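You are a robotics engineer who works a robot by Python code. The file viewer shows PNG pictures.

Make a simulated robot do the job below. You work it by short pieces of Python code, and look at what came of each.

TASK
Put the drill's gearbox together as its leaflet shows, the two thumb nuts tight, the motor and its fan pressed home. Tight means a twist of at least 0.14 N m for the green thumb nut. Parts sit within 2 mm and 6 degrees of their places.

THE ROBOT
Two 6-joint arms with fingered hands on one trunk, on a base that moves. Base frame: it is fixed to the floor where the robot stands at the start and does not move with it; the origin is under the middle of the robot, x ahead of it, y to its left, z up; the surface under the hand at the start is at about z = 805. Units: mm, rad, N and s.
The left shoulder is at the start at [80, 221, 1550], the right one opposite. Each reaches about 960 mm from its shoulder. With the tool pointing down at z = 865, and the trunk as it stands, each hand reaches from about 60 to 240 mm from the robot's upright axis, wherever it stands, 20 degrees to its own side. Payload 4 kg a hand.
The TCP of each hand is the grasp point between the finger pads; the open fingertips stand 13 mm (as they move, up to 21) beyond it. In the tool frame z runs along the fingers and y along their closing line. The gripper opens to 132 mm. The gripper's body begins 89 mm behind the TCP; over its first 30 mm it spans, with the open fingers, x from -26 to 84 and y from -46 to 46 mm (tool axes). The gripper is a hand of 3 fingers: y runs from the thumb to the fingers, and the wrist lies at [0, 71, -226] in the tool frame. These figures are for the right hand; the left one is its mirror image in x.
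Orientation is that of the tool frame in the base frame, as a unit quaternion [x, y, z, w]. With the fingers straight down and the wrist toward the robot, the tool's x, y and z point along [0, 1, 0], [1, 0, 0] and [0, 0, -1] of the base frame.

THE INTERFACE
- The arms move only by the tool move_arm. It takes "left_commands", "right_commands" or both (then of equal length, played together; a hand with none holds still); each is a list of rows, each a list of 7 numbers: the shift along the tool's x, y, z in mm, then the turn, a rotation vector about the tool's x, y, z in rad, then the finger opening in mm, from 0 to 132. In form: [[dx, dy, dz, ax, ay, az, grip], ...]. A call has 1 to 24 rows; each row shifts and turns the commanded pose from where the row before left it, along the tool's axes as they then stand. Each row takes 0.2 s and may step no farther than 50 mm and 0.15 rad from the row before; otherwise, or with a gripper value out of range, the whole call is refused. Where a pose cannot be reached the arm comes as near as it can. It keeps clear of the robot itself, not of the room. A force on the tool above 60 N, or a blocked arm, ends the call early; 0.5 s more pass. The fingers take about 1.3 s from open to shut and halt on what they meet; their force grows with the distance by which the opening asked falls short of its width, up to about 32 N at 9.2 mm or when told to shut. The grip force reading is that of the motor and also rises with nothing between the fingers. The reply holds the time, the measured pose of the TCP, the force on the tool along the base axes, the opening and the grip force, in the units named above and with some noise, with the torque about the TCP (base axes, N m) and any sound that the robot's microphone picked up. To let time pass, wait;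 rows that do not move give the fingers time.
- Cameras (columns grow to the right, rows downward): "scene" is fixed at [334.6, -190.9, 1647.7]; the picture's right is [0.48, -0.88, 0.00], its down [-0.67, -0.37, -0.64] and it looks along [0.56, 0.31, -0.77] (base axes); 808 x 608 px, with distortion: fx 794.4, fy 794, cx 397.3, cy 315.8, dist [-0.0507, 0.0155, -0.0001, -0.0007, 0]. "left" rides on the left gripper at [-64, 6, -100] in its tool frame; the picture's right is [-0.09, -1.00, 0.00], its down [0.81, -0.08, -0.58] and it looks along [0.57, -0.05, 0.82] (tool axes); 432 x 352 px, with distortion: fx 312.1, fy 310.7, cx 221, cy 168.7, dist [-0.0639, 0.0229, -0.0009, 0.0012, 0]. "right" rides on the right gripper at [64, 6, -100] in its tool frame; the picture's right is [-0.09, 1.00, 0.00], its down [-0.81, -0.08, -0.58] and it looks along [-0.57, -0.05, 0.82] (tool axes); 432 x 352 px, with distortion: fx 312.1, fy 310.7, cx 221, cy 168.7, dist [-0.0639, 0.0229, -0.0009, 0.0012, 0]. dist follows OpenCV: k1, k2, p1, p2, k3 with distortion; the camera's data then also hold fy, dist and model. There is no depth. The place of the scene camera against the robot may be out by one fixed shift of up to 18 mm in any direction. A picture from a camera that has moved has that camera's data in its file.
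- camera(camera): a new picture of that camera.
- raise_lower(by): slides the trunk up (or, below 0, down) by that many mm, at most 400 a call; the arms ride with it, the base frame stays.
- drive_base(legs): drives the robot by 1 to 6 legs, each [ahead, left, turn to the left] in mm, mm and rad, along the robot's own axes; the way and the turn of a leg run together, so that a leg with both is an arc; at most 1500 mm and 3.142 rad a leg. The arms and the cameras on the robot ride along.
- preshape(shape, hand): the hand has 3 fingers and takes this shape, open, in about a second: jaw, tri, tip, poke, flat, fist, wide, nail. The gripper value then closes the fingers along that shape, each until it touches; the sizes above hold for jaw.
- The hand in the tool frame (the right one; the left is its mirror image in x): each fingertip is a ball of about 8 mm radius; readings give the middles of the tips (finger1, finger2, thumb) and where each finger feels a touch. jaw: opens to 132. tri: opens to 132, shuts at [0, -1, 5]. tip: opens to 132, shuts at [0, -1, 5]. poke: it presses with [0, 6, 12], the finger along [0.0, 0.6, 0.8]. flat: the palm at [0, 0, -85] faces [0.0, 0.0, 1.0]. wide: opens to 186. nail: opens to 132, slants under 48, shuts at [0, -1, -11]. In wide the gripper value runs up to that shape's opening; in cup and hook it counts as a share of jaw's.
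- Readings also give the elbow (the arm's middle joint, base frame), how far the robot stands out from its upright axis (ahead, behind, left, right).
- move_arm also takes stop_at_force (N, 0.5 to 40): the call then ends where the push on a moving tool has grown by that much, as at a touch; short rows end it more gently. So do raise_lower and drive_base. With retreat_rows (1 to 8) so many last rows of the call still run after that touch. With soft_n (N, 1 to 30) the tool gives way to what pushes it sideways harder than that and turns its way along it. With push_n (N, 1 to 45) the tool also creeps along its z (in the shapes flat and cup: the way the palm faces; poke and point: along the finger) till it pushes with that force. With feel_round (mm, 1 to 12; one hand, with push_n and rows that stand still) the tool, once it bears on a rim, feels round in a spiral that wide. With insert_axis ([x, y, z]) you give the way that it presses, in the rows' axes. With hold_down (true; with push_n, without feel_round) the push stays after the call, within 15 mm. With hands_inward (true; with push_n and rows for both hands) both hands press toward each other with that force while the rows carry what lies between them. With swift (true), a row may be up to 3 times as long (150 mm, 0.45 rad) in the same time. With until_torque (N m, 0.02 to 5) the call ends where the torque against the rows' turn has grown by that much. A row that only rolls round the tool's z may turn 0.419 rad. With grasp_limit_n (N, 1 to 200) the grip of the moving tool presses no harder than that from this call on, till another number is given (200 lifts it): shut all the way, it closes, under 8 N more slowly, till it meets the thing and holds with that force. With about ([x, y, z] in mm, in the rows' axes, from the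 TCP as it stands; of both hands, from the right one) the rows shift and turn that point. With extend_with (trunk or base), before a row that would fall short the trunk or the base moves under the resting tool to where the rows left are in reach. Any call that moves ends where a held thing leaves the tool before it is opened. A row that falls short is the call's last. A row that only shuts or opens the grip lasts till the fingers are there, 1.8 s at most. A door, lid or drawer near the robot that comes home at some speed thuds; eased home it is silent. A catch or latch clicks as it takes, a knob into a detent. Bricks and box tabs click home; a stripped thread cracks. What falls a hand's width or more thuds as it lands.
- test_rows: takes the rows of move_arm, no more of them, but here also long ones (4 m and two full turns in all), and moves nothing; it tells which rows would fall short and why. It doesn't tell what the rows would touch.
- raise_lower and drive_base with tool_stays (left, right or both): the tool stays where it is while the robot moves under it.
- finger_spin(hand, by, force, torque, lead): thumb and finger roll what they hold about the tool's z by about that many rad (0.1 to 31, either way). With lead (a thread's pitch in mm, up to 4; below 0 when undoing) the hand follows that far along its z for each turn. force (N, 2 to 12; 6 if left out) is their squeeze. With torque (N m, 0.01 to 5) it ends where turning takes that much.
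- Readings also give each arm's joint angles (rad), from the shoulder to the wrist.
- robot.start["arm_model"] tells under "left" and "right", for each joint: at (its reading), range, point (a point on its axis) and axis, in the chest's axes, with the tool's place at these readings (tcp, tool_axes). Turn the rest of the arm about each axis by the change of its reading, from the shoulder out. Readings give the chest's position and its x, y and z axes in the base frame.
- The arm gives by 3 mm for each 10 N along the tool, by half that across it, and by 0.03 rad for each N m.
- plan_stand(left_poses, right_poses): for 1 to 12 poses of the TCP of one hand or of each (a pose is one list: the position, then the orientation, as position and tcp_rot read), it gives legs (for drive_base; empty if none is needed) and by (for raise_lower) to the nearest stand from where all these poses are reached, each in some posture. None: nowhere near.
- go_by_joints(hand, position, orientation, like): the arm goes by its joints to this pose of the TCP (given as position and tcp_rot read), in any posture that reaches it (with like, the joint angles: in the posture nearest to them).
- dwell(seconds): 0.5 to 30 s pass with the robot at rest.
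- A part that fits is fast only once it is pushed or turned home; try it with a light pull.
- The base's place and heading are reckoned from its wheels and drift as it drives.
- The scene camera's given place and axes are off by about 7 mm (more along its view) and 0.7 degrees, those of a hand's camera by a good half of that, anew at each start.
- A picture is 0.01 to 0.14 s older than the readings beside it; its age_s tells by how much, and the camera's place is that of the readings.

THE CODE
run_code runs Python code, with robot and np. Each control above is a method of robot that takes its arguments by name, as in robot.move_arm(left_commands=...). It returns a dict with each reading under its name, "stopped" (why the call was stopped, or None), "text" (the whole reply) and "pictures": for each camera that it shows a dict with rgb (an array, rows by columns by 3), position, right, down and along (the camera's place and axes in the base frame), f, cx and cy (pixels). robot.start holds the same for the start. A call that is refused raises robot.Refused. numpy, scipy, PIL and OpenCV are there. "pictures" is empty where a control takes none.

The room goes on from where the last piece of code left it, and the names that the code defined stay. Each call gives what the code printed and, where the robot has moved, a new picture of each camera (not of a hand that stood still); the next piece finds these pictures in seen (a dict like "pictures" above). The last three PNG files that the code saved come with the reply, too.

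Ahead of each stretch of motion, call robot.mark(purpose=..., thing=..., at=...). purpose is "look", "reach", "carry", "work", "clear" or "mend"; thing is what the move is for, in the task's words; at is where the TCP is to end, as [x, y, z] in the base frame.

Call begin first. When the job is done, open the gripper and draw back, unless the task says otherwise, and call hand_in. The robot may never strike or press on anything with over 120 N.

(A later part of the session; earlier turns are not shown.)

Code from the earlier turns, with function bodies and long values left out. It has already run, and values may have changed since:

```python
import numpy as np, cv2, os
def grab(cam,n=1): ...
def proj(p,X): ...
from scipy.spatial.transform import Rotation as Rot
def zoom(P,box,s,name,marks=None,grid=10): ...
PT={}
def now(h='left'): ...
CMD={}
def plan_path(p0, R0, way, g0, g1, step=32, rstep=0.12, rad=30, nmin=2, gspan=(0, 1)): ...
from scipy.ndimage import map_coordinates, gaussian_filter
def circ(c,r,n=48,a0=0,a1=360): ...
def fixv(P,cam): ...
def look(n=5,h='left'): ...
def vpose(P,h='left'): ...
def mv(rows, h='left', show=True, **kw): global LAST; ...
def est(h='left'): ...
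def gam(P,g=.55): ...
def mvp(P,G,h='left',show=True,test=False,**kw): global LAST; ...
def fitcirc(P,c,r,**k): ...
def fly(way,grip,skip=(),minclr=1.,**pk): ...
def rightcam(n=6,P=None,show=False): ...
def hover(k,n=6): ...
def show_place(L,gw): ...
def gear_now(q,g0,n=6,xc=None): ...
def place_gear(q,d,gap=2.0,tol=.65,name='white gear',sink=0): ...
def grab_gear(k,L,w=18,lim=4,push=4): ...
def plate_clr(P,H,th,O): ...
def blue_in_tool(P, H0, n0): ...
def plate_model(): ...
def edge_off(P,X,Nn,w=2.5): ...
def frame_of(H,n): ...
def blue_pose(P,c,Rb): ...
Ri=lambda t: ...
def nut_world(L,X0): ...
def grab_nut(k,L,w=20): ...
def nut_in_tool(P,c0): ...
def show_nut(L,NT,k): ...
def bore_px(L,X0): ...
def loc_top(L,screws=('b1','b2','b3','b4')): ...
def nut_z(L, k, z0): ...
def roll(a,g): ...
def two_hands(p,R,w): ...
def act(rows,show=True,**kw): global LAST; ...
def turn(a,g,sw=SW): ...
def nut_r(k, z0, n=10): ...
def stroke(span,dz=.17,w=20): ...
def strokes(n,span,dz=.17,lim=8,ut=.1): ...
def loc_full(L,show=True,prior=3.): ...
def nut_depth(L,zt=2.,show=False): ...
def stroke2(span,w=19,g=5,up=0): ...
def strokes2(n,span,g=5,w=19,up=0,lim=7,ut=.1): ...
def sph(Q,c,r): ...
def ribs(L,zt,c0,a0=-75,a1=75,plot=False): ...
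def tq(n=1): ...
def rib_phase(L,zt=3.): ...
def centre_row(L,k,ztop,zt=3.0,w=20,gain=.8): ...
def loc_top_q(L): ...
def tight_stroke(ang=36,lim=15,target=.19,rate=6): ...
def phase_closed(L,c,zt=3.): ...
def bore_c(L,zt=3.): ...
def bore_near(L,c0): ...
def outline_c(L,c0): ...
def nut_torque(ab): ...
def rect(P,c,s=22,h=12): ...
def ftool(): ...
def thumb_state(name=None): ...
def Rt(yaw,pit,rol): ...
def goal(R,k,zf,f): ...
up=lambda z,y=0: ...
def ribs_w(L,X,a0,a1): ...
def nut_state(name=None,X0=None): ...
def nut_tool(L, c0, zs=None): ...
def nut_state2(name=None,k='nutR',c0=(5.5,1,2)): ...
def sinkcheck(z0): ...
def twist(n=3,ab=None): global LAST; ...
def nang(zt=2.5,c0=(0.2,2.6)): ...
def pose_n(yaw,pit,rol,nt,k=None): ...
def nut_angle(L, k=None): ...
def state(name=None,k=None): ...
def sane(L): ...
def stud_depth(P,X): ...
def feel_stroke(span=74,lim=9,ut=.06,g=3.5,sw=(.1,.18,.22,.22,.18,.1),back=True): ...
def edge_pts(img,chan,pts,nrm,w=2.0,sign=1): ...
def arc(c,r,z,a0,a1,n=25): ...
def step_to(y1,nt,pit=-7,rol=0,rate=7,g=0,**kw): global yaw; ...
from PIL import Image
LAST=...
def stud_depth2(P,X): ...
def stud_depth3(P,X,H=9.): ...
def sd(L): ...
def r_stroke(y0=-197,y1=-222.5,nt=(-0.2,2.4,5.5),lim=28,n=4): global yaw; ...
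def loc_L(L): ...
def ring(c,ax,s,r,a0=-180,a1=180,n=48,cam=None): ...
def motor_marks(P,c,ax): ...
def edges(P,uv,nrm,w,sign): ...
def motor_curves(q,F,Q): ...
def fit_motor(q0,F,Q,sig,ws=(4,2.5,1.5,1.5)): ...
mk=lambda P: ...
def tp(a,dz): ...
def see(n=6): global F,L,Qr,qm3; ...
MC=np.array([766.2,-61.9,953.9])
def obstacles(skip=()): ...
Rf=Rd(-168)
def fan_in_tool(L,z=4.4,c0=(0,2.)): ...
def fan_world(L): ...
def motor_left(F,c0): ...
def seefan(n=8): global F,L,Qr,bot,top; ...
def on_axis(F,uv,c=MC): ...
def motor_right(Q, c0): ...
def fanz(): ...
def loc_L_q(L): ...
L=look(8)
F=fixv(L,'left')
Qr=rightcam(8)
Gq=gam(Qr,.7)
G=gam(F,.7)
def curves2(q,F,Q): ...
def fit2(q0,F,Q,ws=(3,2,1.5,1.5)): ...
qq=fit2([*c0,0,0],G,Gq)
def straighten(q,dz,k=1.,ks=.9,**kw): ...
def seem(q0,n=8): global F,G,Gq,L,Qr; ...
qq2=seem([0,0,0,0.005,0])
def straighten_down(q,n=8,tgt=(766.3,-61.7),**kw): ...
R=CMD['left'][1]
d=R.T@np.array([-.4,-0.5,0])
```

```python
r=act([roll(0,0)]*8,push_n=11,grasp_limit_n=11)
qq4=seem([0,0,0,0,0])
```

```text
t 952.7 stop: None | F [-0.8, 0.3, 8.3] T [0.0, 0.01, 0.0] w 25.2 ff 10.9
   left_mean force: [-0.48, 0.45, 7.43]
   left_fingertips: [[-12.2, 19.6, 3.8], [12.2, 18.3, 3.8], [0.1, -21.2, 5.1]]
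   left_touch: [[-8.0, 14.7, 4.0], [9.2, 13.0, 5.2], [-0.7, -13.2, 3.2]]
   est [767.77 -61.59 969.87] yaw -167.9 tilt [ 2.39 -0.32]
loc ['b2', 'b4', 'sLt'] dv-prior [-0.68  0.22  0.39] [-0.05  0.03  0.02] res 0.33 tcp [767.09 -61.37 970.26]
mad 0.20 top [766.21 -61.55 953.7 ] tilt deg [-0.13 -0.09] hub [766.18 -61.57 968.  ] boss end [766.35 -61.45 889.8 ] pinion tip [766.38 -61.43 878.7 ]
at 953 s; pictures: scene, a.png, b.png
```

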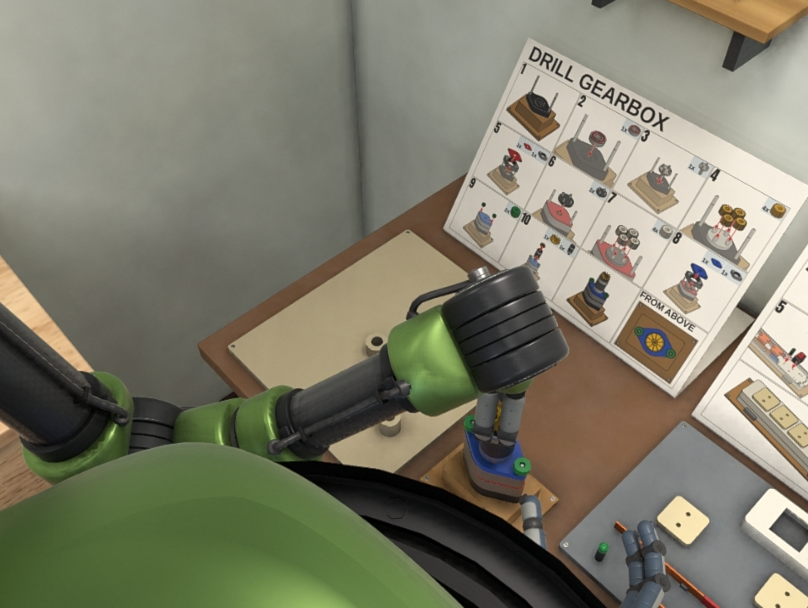

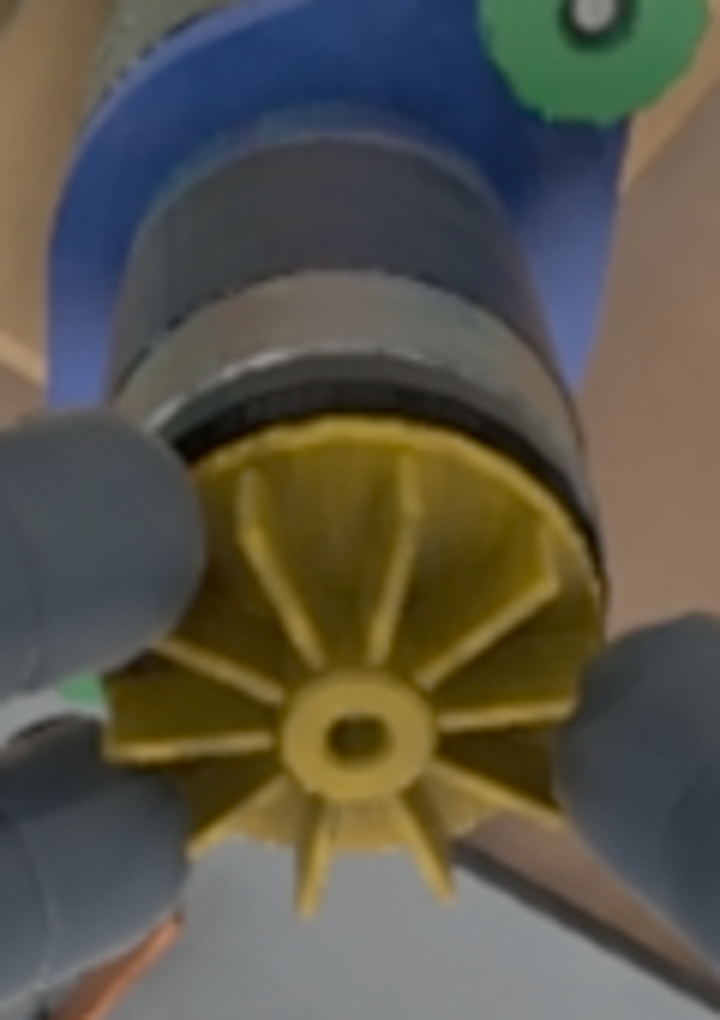

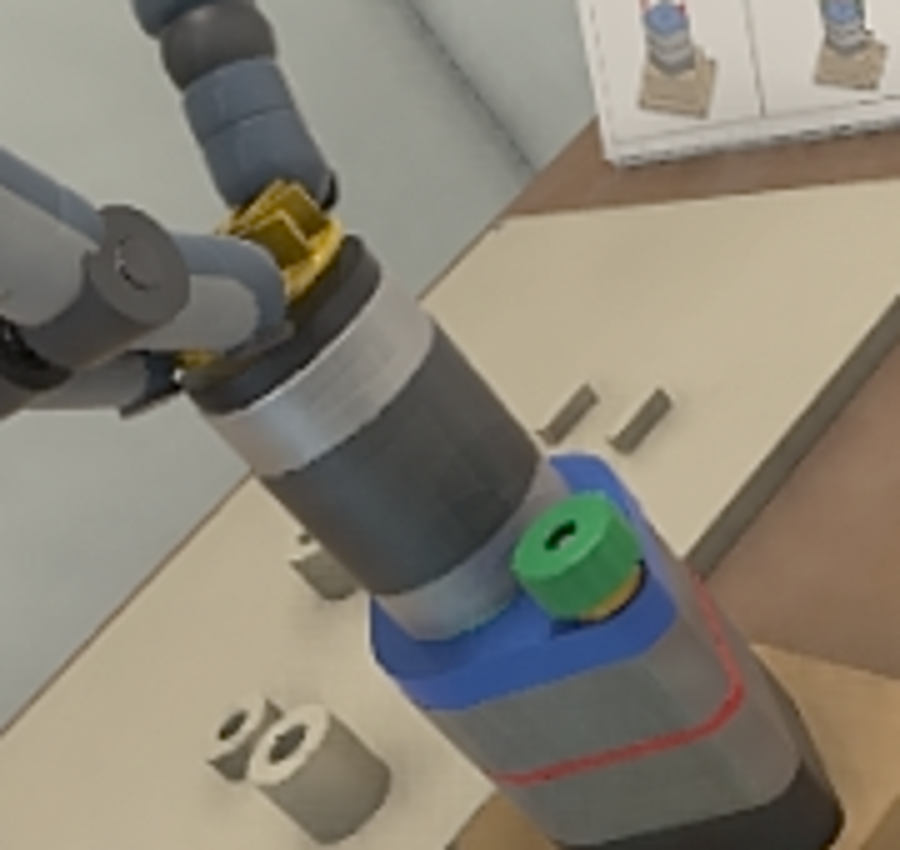

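```python
MC=np.array([766.25,-61.6,953.8])
robot.mark(purpose='mend',thing='motor',at=[767.8,-61.2,933.5])
t,Rv=vpose(L); p,R=CMD['left']; off=p-t   # my bookkeeping frame minus the vision frame
mv([((0,0,2.),0),((0,0,2.),0),((0,0,0),50)],show=True)
print(LAST.get('left_touch'))
CMD['left']=(est(),now()[1]); p,R=CMD['left']
tg=np.r_[(MC-Rf@np.array([.2,1.6,0]))[:2],933.5]+np.r_[off[:2],0]
P,_=plan_path(p,R,[(tg,Rf)],50,50,step=12)
mvp(P,50,test=True)
L=look(6); o=loc_L(L); t,Rv=vpose(L); print('motor in tool',Rv.T@(np.r_[MC[:2],t[2]-5]-t))
F=fixv(L,'left'); Qr=rightcam(8); Gq=gam(Qr,.7)
Image.fromarray(cv2.resize(gam(F,.7)['rgb'],None,fx=2,fy=2,interpolation=cv2.INTER_CUBIC)).save('a.png'); zoom(Gq,(90,60,270,230),5,'b.png',grid=0)
```

```text
t 954.3 stop: None | F [0.1, 0.3, -0.1] T [0.01, -0.01, -0.01] w 49.4 ff 0.0
   left_fingertips: [[-12.1, 31.7, 5.2], [12.1, 31.4, 5.4], [0.7, -33.8, 4.0]]
   est [766.6  -60.51 970.15] moved [-1.17  1.08  0.28] cmd [767.77 -61.59 973.87] yaw -167.80
None
t 955.9 stop: None | F [1.1, 0.0, 1.4] T [-0.03, 0.03, 0.01] w 49.4 ff 0.0
   left_fingertips: [[-12.1, 31.7, 5.2], [11.8, 33.2, 4.6], [0.7, -33.8, 4.0]]
   est [768.23 -60.66 933.87] moved [  1.63  -0.15 -36.27] cmd [768.45 -61.3  933.5 ] yaw -167.76 tilt [0.19 0.2 ]
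loc ['b2', 'b4', 'sLt'] dv-prior [ 0.26  0.24 -0.38] [ 0.04 -0.01 -0.01] res 0.18 tcp [768.49 -60.42 933.49]
motor in tool [0.7  2.46 4.99]
at 956 s; pictures: scene, left, a.png, b.png
```

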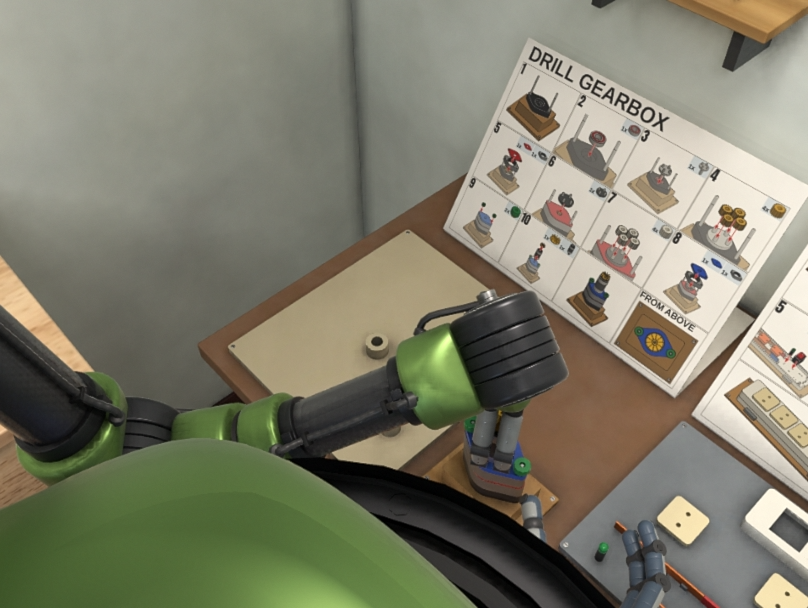

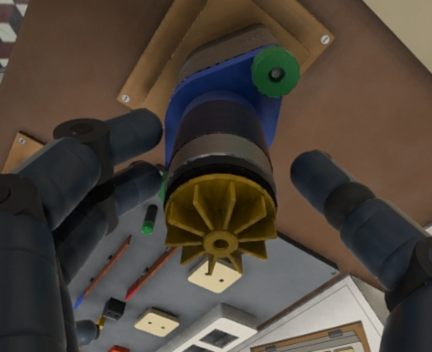

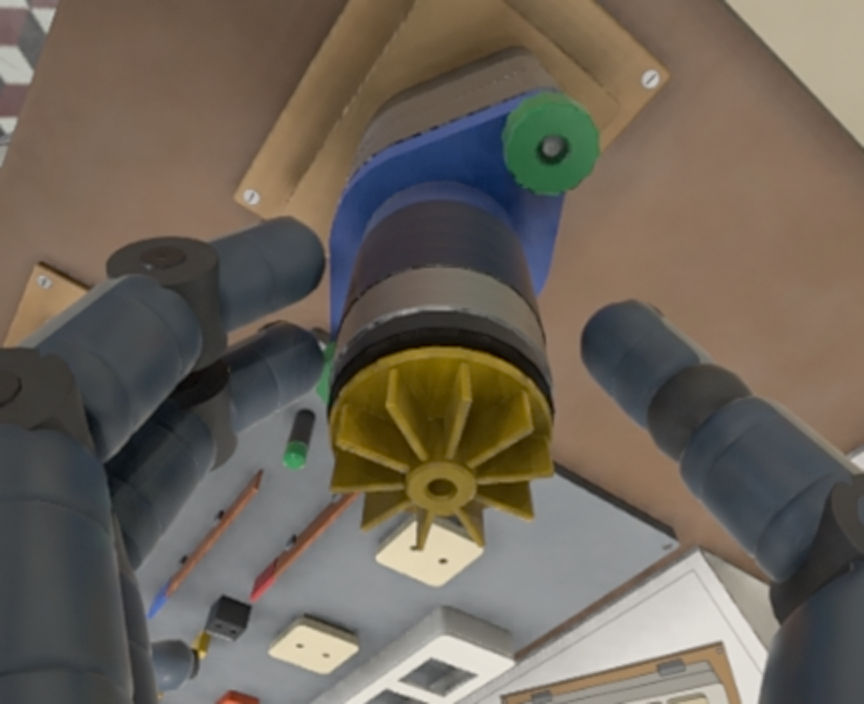

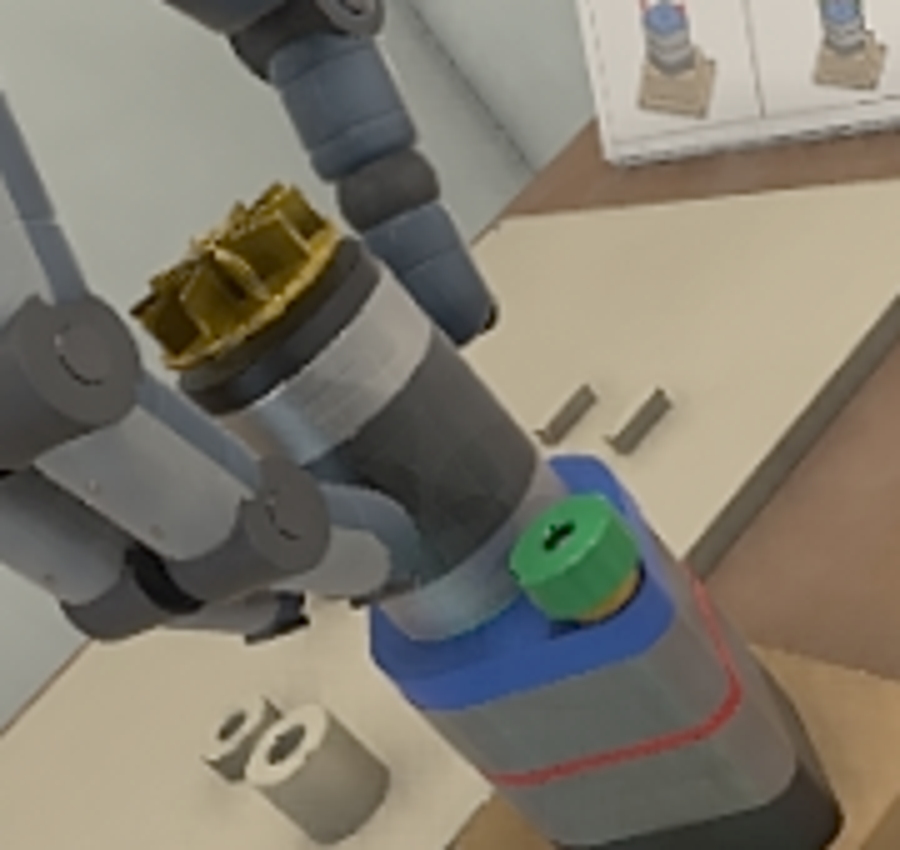

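```python
mv([((-.4,-.5,0),40),((0,0,0),0)],grasp_limit_n=6)
mv([((0,0,0),0),((0,0,0),0)],grasp_limit_n=22)
robot.mark(purpose='work',thing='motor',at=[768,-61,932.])
r=act([roll(0,0)]*8,push_n=17)
def seeb(q0,n=8):
    global L,F,Qr,G,Gq
    L=look(n); o=loc_L(L); F=fixv(L,'left'); Qr=rightcam(n); Gq=gam(Qr,.7); G=gam(F,.7)
    Image.fromarray(cv2.resize(G['rgb'],None,fx=2,fy=2,interpolation=cv2.INTER_CUBIC)).save('a.png'); zoom(Gq,(90,60,270,230),5,'b.png',grid=0)
    return fit2(q0,G,Gq)
def curves2(q,F,Q):
    c=q[:3]; ax=np.array([q[3],q[4],1.]); out=[]
    def arc_(P,s,r,a0,a1,n,dr,ds,sign): out.append((P,ring(c,ax,s,r,a0,a1,n,P['position']),ring(c,ax,s+ds,r+dr,a0,a1,n,P['position']),sign))
    arc_(F,14.3,1.88,-180,170,24,.3,0,1)
    arc_(F,-16.3,18.87,-40,40,15,0,-.3,-1); arc_(F,-44.4,18.87,-55,55,20,0,-.3,1); arc_(F,-55.85,18.35,-55,55,20,0,-.3,0)
    arc_(Q,-16.3,18.87,0,65,12,0,-.3,-1); arc_(Q,-44.4,18.87,-60,60,20,0,-.3,1); arc_(Q,-55.85,18.35,-55,65,20,0,-.3,0)
    for a,ss in ((86,np.linspace(-30,-44,8)),(-86,np.linspace(-36,-44,6))):
        out.append((Q,np.array([ring(c,ax,s,18.87,a,a,1,Q['position'])[0] for s in ss]),np.array([ring(c,ax,s,19.2,a,a,1,Q['position'])[0] for s in ss]),1))
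    return out
qb=seeb([*MC,0,0])
```

```text
t 957.7 stop: None | F [0.0, -0.8, -0.3] T [0.0, 0.01, 0.01] w 31.6 ff 4.7
   left_fingertips: [[-11.7, 24.1, 5.3], [11.5, 23.3, 5.3], [-0.1, -23.7, 4.2]]
   left_touch: [[-8.8, 18.1, 5.0], [9.6, 17.1, 4.8], [-0.4, -16.6, 3.9]]
   est [770.   -62.11 932.86] moved [ 1.77 -1.45 -1.01] cmd [768.05 -61.8  933.5 ] yaw -167.72
t 958.3 stop: None | F [-0.6, -0.6, -0.5] T [0.0, 0.03, 0.0] w 30.0 ff 15.0
   left_mean force: [-0.27, -0.2, -0.1]
   left_fingertips: [[-12.0, 22.8, 5.4], [11.2, 22.2, 4.5], [0.2, -22.3, 3.2]]
   left_touch: [[-9.9, 18.1, 4.1], [9.4, 17.0, 5.3], [0.6, -16.4, 2.8]]
   est [770.19 -62.12 932.76] moved [ 0.19 -0.   -0.1 ] cmd [768.05 -61.8  933.5 ] yaw -167.71
t 960.1 stop: None | F [-0.1, 0.7, 17.0] T [0.0, 0.1, -0.01] w 31.5 ff 22.0
   left_mean force: [-1.17, 1.03, 14.08]
   left_fingertips: [[-12.0, 22.8, 5.4], [12.2, 22.1, 4.2], [0.2, -22.3, 3.2]]
   left_touch: [[-10.4, 17.7, 4.7], [8.5, 17.4, 3.9], [0.0, -16.0, 3.4]]
   heard: snap
   est [769.4  -62.76 929.85] yaw -167.8 tilt [0.38 0.03]
loc ['b2', 'b4', 'sLt'] dv-prior [-0.91  0.54  0.75] [-0.02  0.01 -0.01] res 0.19 tcp [768.49 -62.21 930.6 ]
mad 0.29 top [766.34 -61.75 953.6 ] tilt deg [ 0.11 -0.07] hub [766.37 -61.77 967.9 ] boss end [766.22 -61.68 889.7 ] pinion tip [766.2  -61.67 878.6 ]
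at 960 s; pictures: scene, left, a.png, b.png
```

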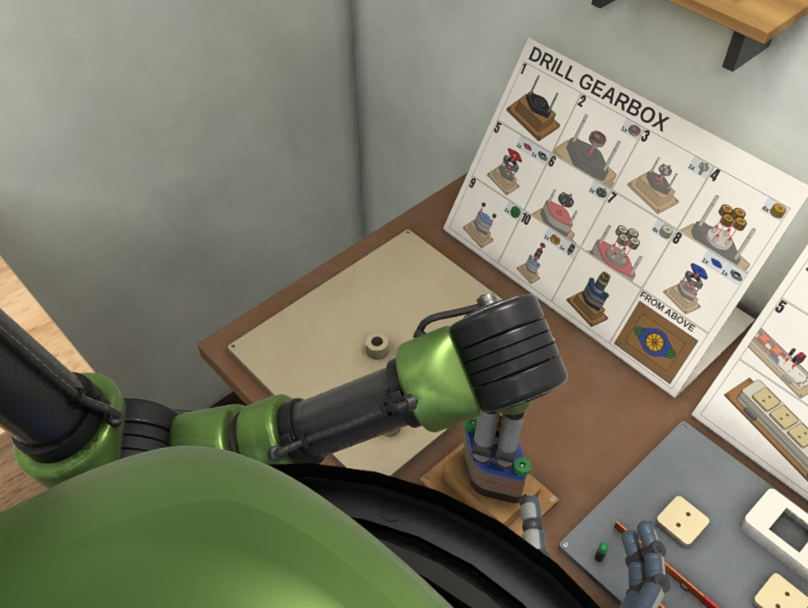

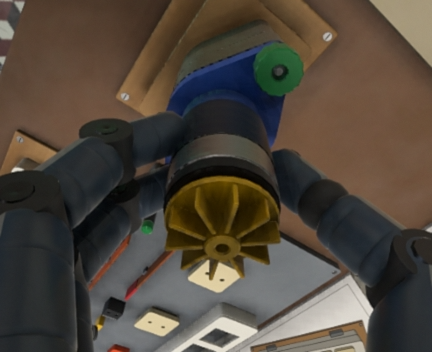

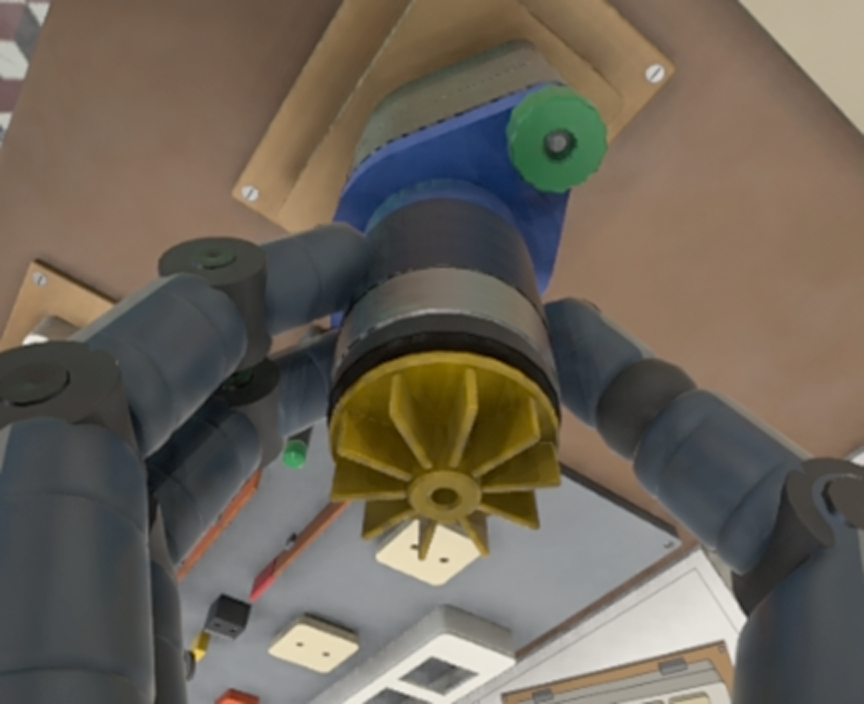

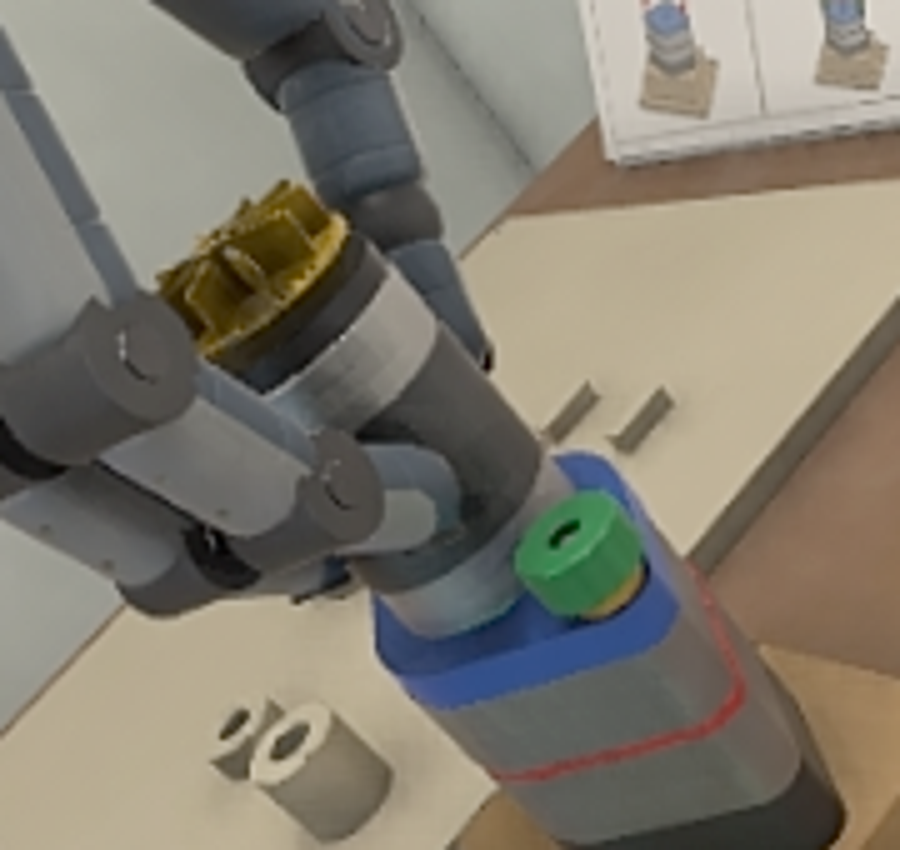

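```python
robot.mark(purpose='work',thing='motor',at=[768.5,-62,932.5])
r=mv([((0,0,2.),0)]*4+[((0,0,1.5),0)]+[((0,0,0),0)]*3)
for i in range(4):
    fz=LAST['left_mean force'][2]
    if fz<-4.5 or 'heard' in LAST['text'] or est()[2]>935: break
    r=mv([((0,0,float(np.clip((fz+5.5)*.4,.6,2.))),0)]+[((0,0,0),0)]*3)
qb2=seeb(qb)
```

```text
t 961.8 stop: None | F [1.4, -2.9, 0.6] T [-0.04, 0.09, 0.03] w 31.5 ff 21.7
   left_mean force: [0.53, -2.74, 0.17]
   left_fingertips: [[-12.0, 22.8, 5.4], [12.0, 21.9, 5.0], [0.2, -22.3, 3.2]]
   left_touch: [[-9.9, 17.8, 5.0], [9.2, 16.5, 4.6], [-0.5, -15.9, 3.5]]
   est [769.19 -61.94 932.49] moved [-0.2   0.82  2.65] cmd [769.4  -62.76 939.35] yaw -167.83
t 962.7 stop: None | F [1.1, -3.5, -2.2] T [-0.04, 0.07, 0.03] w 31.5 ff 21.5
   left_mean force: [1.44, -3.4, -2.59]
   left_fingertips: [[-12.0, 22.8, 5.4], [12.0, 21.9, 5.0], [0.2, -22.3, 3.2]]
   left_touch: [[-9.8, 18.7, 5.8], [9.1, 16.6, 5.4], [-0.3, -15.9, 3.1]]
   est [769.18 -61.96 932.68] moved [-0.01 -0.02  0.18] cmd [769.4  -62.76 941.35] yaw -167.83
t 963.6 stop: None | F [0.0, -1.4, -6.9] T [-0.03, 0.07, 0.0] w 31.4 ff 22.4
   left_mean force: [0.07, -2.03, -5.85]
   left_fingertips: [[-12.0, 22.8, 5.4], [12.0, 21.9, 5.0], [0.2, -22.3, 3.2]]
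   left_touch: [[-9.7, 18.2, 4.8], [8.8, 17.6, 5.2], [0.0, -16.5, 3.0]]
   est [769.21 -62.32 932.32] moved [ 0.03 -0.36 -0.35] cmd [769.4  -62.76 942.51] yaw -167.71
loc ['b2', 'b4', 'sLt'] dv-prior [-0.6   0.31  0.23] [-0.02  0.02 -0.02] res 0.17 tcp [768.6  -62.01 932.56]
mad 0.20 top [766.39 -61.68 953.81] tilt deg [ 0.35 -0.02] hub [766.47 -61.69 968.11] boss end [766.   -61.66 889.91] pinion tip [765.93 -61.66 878.81]
at 964 s; pictures: scene, a.png, b.png
```

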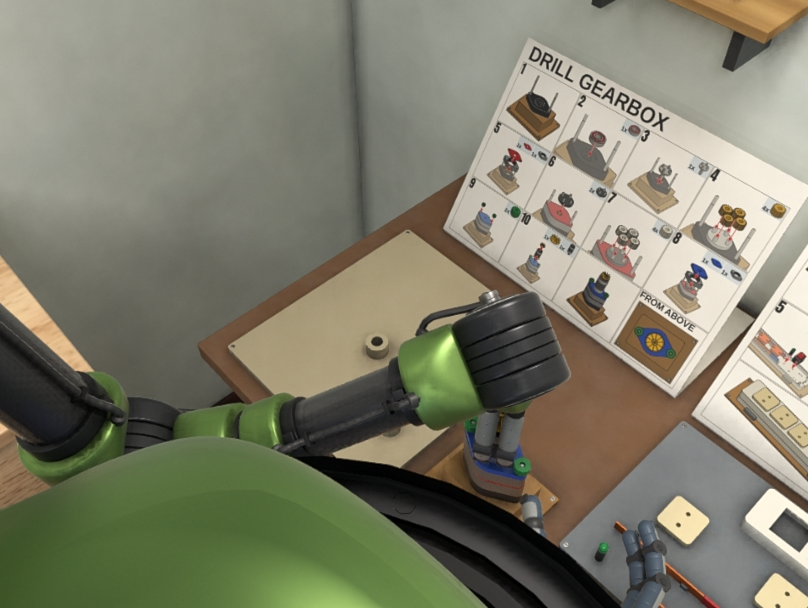

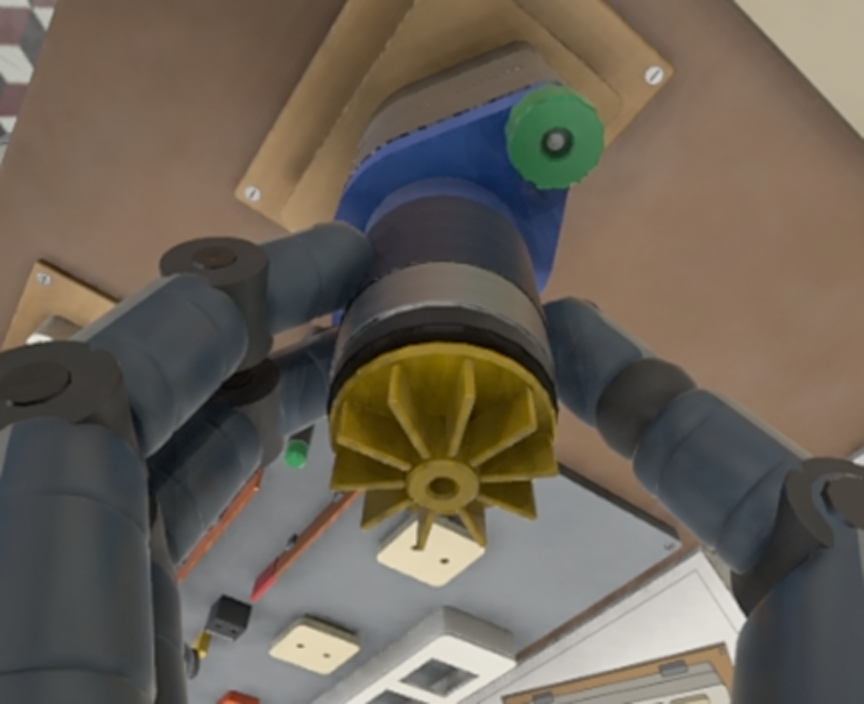

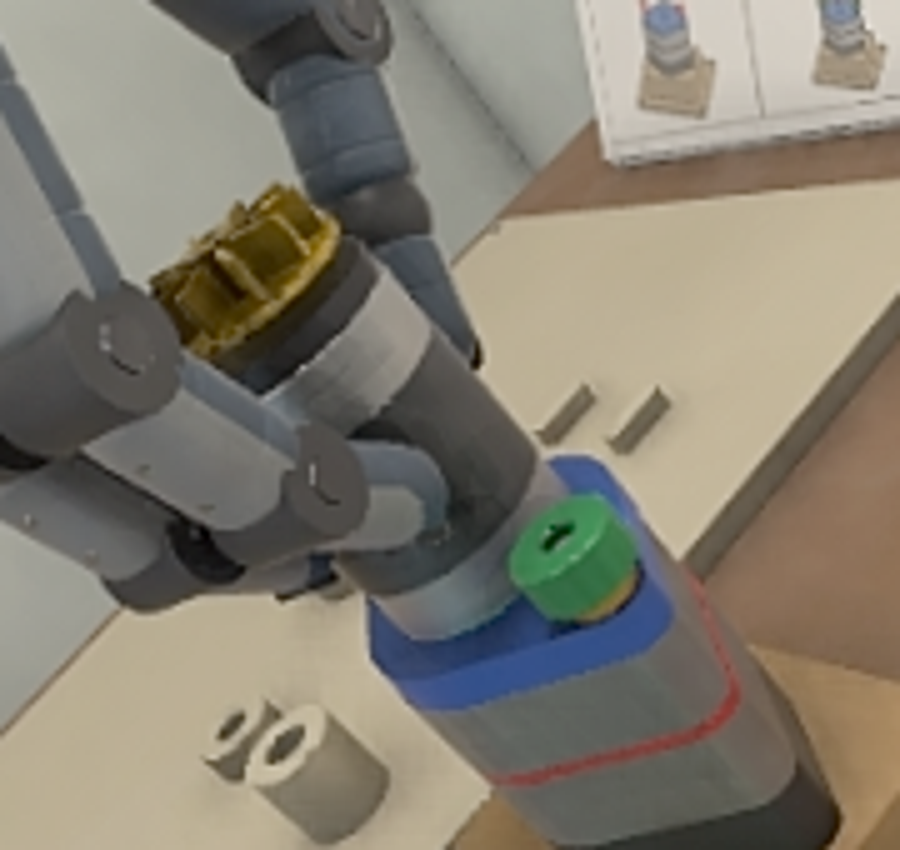

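```python
robot.mark(purpose='clear',thing='motor',at=[720,10,1050])
r=mv([((0,-.5,-2.5),0),((0,0,0),40),((0,0,0),56)])
print(LAST.get('left_touch'))
assert not LAST['stopped'] and LAST['left_width']>48
_obst4=obstacles
def obstacles(skip=()): return _obst4(skip)+[('fanS',MC[:2],17.,968.5)]
CMD['left']=(est(),now()[1]); p=CMD['left'][0]
fly([(np.r_[p[:2],1015.],Rf),(np.array([735.,-5.,1045.]),Rf)],80,rad=22,step=34,gspan=(0,.7))
L=look(8); F=fixv(L,'left'); Qr=rightcam(16); Gq=gam(Qr,.7); S=grab('scene',8)
Image.fromarray(cv2.resize(gam(F,.7)['rgb'],None,fx=2.5,fy=2.5,interpolation=cv2.INTER_CUBIC)).save('a.png'); zoom(Gq,(100,70,290,270),5,'b.png',grid=0)
zoom(S,(420,230,720,540),3.5,'c.png',grid=0)
```

```text
t 965.3 stop: None | F [-0.4, -0.6, 1.1] T [-0.05, 0.0, 0.0] w 55.1 ff 0.1
   left_mean force: [-0.31, 0.0, -0.29]
   left_fingertips: [[-12.7, 35.6, 4.8], [11.5, 34.4, 5.0], [0.1, -36.7, 4.1]]
   est [769.41 -62.96 933.99] moved [ 0.2  -0.65  1.67] cmd [769.4  -63.26 940.01] yaw -167.82
None
rows 6 min clearance (9.7, 'motorS')
t 967.0 stop: None | F [-0.5, 0.3, 0.0] T [0.01, 0.0, -0.01] w 80.1 ff 0.0
   left_fingertips: [[-12.4, 48.6, 5.2], [12.6, 48.0, 4.4], [-0.5, -49.1, 4.6]]
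tcp [ 734.1    -5.42 1043.58] yaw -167.87 tilt [-0.18  0.05] | cmd [ 735.   -5. 1045.] -168.00
at 967 s; pictures: scene, left, a.png, b.png, c.png
```

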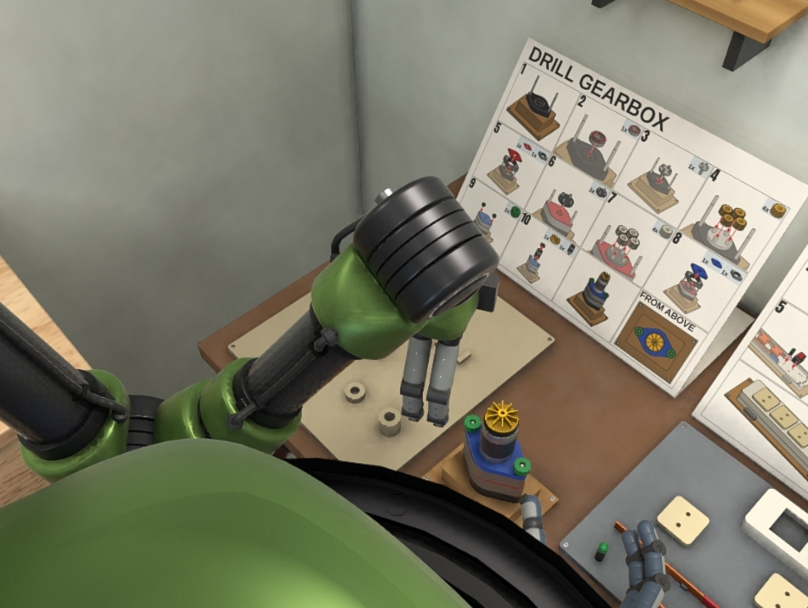

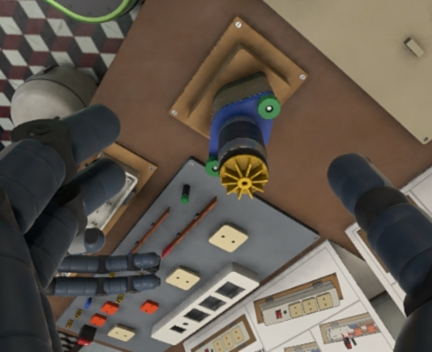

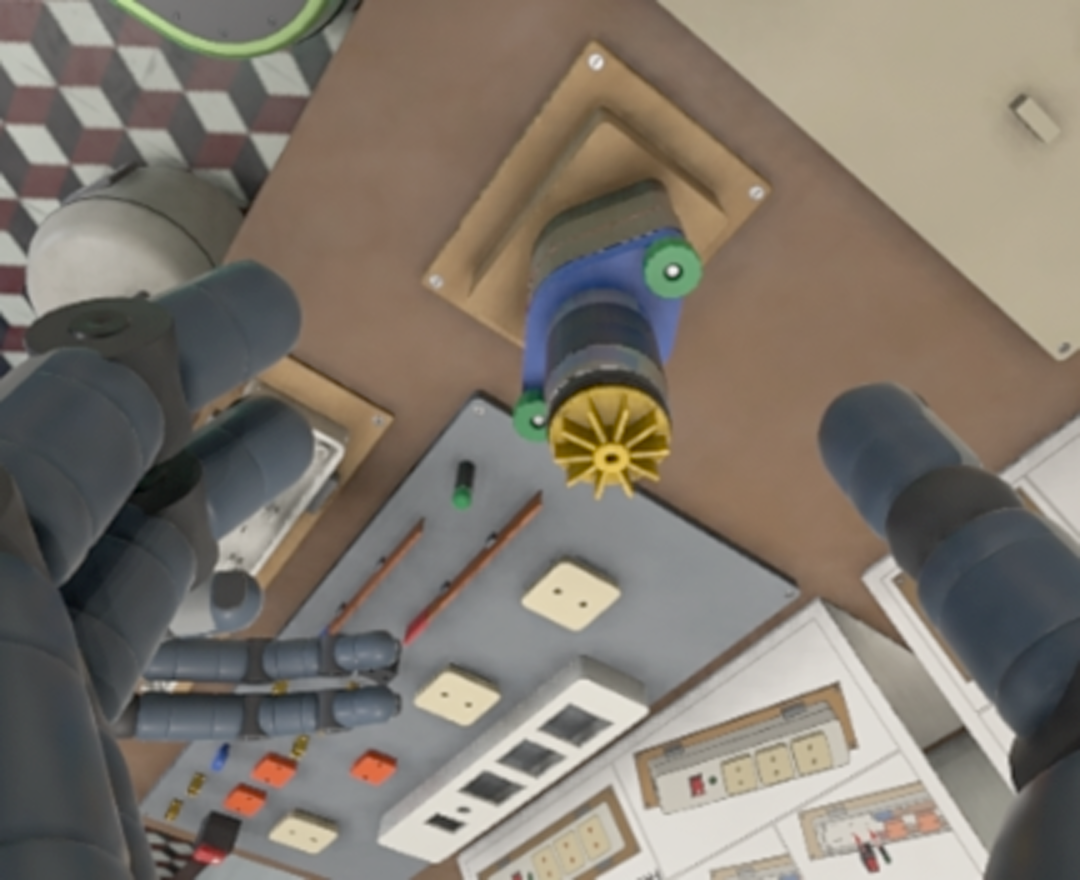

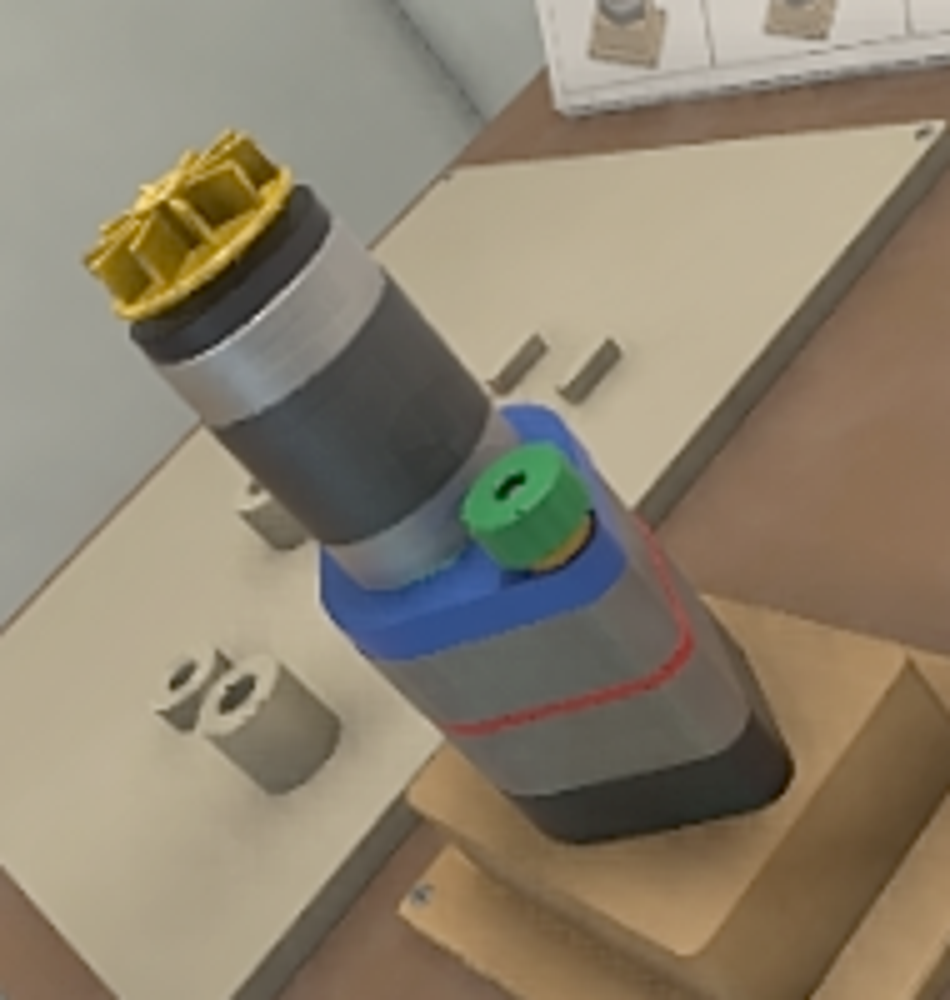

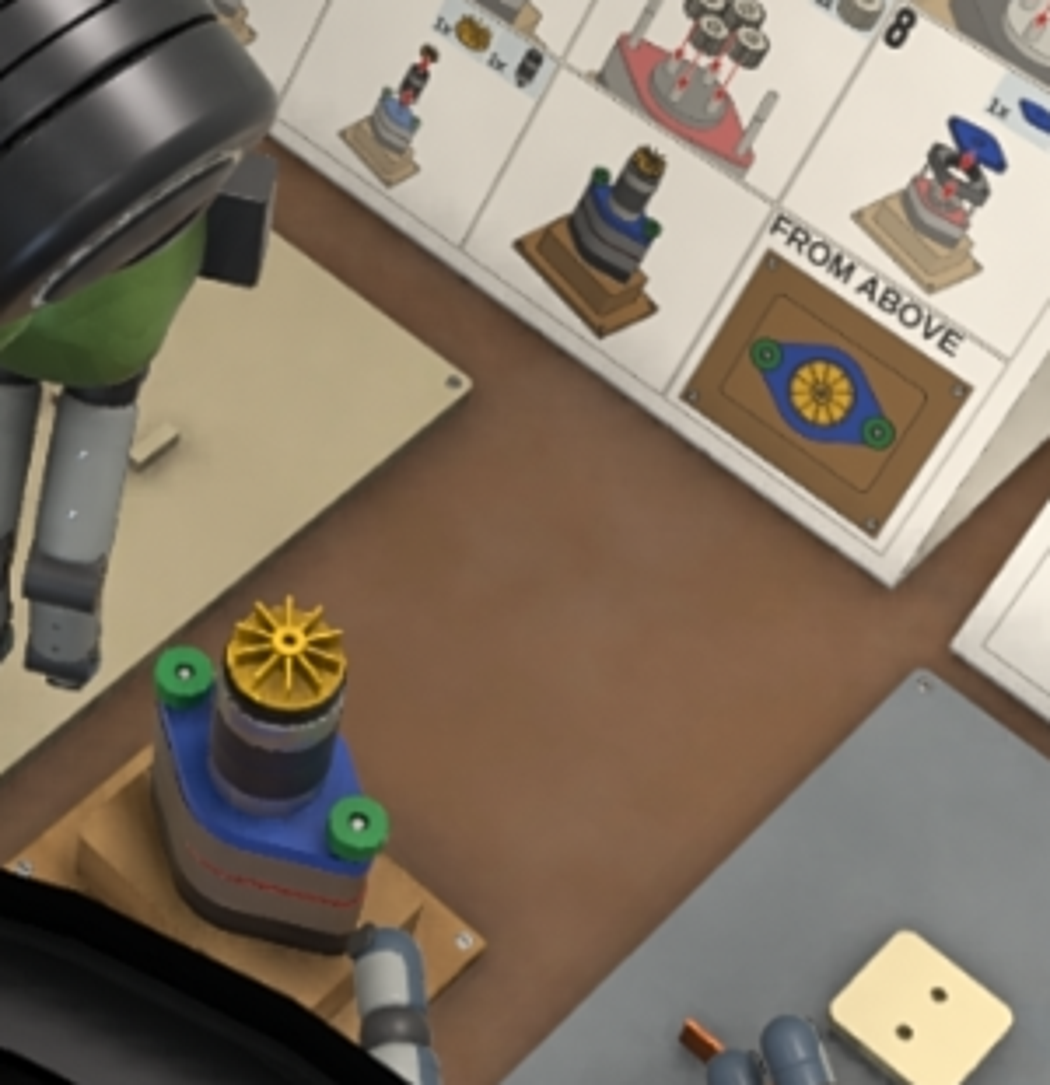

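```python
o=loc_L(L); F=fixv(L,'left'); G=gam(F,.7)
print('motor side',motor_right(Gq,MC))
c,r,m,e=fitcirc(G,MC+[0,0,14.3],1.9,w=2.5,sign=1,thr=1.5,it=3); print('hub',c,r,m,on_axis(F,proj(F,c)))
# fan disc lower rim in the side view
best=[]
for z in np.arange(2.,6.1,.25):
    X=ring(MC,np.array([0,0,1.]),z,16.9,-75,75,40,Gq['position']); uv=proj(Gq,X); uv2=proj(Gq,X-[0,0,.5]); uv1=proj(Gq,X+[0,0,.5])
    y=Gq['rgb'].astype(float); ch=(y[...,0]+y[...,1])/2-y[...,2]
    best.append((z,round(float(np.mean(map_coordinates(ch,[uv1[:,1],uv1[:,0]],order=1)-map_coordinates(ch,[uv2[:,1],uv2[:,0]],order=1))),1)))
print(best)
zoom(Gq,(110,85,180,150),14,'a.png',marks=[proj(Gq,circ(MC+[0,0,4.0],16.9,60)),proj(Gq,circ(MC,17.9,60)),proj(Gq,circ(MC+[0,0,14.3],4.9,24))])
zoom(G,(185,70,305,215),7,'b.png',marks=[proj(G,circ(np.r_[PT['sLt'][:2],909.3],10.4,40)),proj(G,circ(np.r_[PT['sRt'][:2],909.3],10.4,40))])
S0=robot.start['pictures']['scene']['rgb']
Image.fromarray(np.hstack([S0,S['rgb']])).save('c.png')
for h in ('left','right'): print(h,LAST[h+'_position'],LAST[h+'_contact_force'],LAST[h+'_width'],LAST.get(h+'_touch'))
```

```text
loc ['b1', 'sLt'] dv-prior [-0.13  0.31 -0.18] [ 0.02 -0.01 -0.01] res 0.22 tcp [ 734.27   -5.65 1043.51]
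motor side (array([-0.19, -0.05]), np.float64(0.10379205617289419))
hub [766.05 -61.18 968.1 ] 1.6480913612152235 0.11090382918479924 [766.35 -61.83 967.17]
[(np.float64(2.0), 7.6), (np.float64(2.25), 11.5), (np.float64(2.5), 16.6), (np.float64(2.75), 21.6), (np.float64(3.0), 26.2), (np.float64(3.25), 29.8), (np.float64(3.5), 31.7), (np.float64(3.75), 32.3), (np.float64(4.0), 31.0), (np.float64(4.25), 28.7), (np.float64(4.5), 25.3), (np.float64(4.75), 21.2), (np.float64(5.0), 17.5), (np.float64(5.25), 15.2), (np.float64(5.5), 14.6), (np.float64(5.75), 15.2), (np.float64(6.0), 13.4)]
left [734.7, -6.5, 1043.8] [-0.5, 0.3, 0.0] 80.1 None
right [696.1, -178.3, 961.3] [0.0, 0.0, 0.1] 106.4 None
at 967 s; pictures: a.png, b.png, c.png
```

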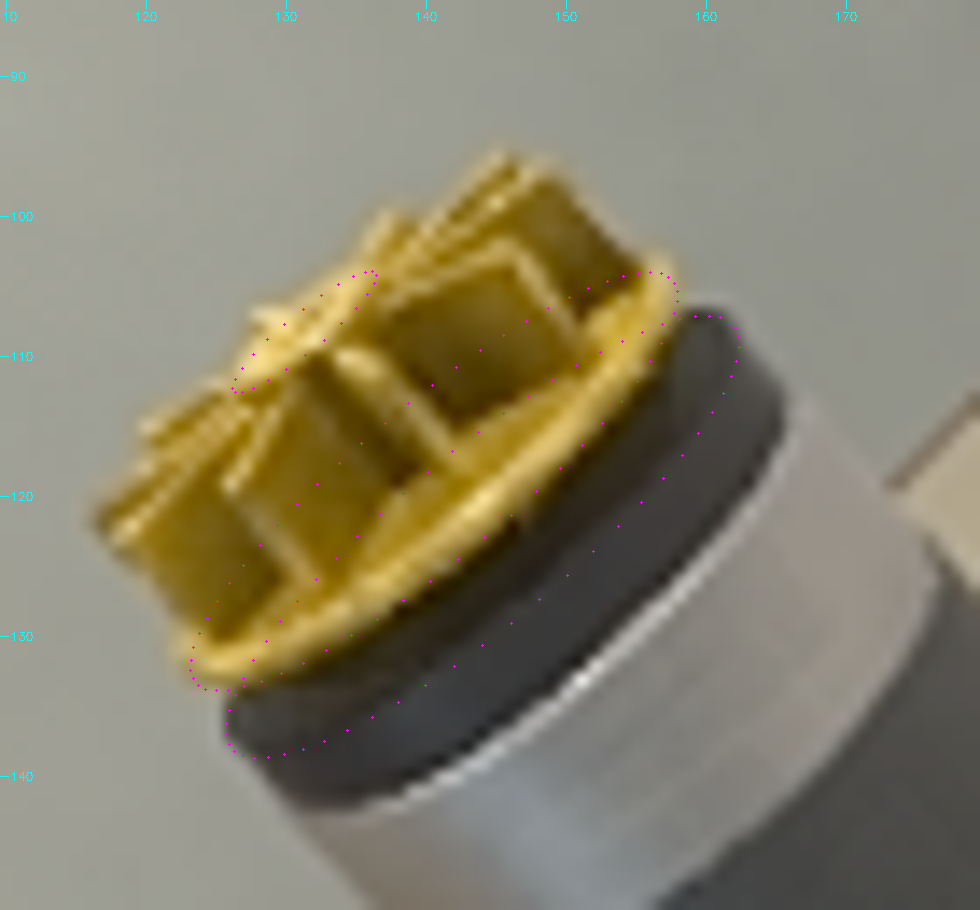

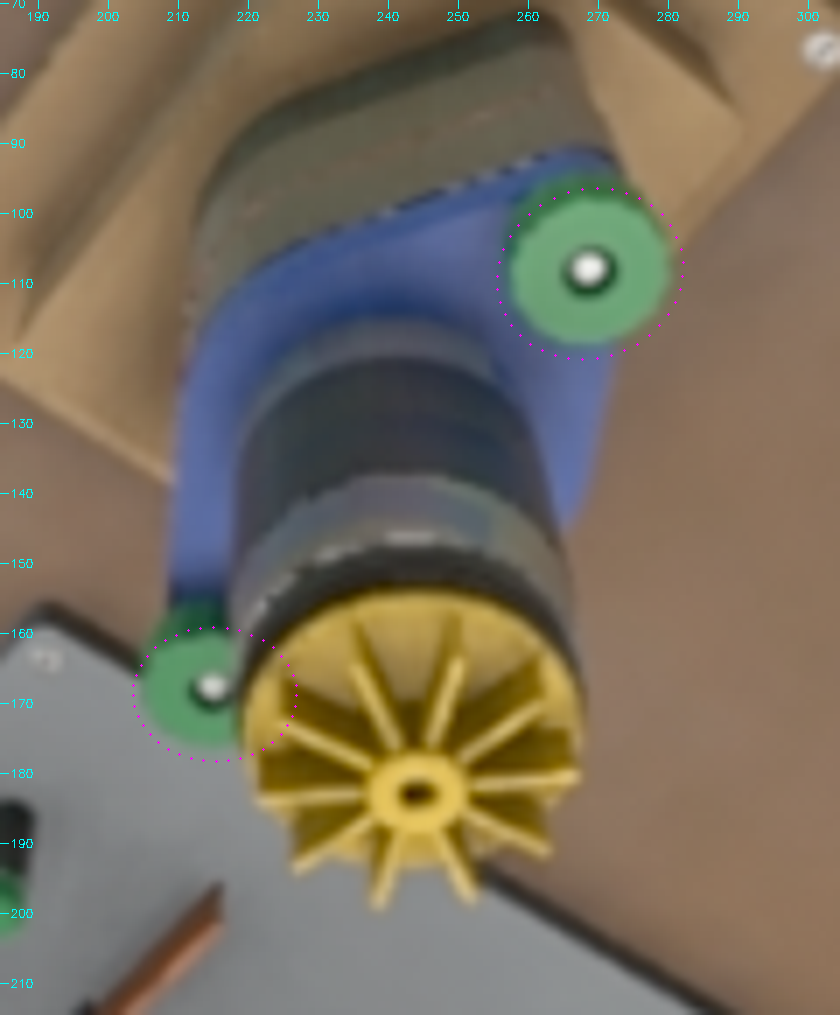

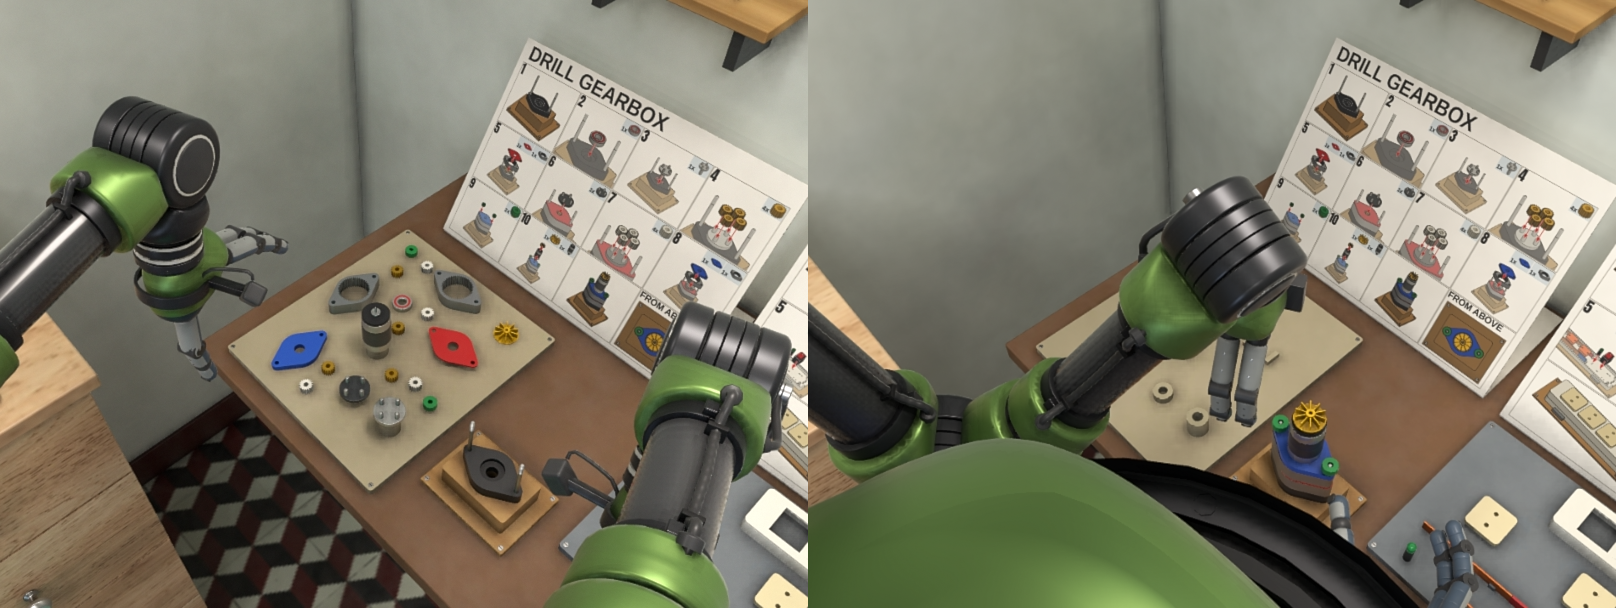

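Request:
hand_in()

```text
Handed in.
```

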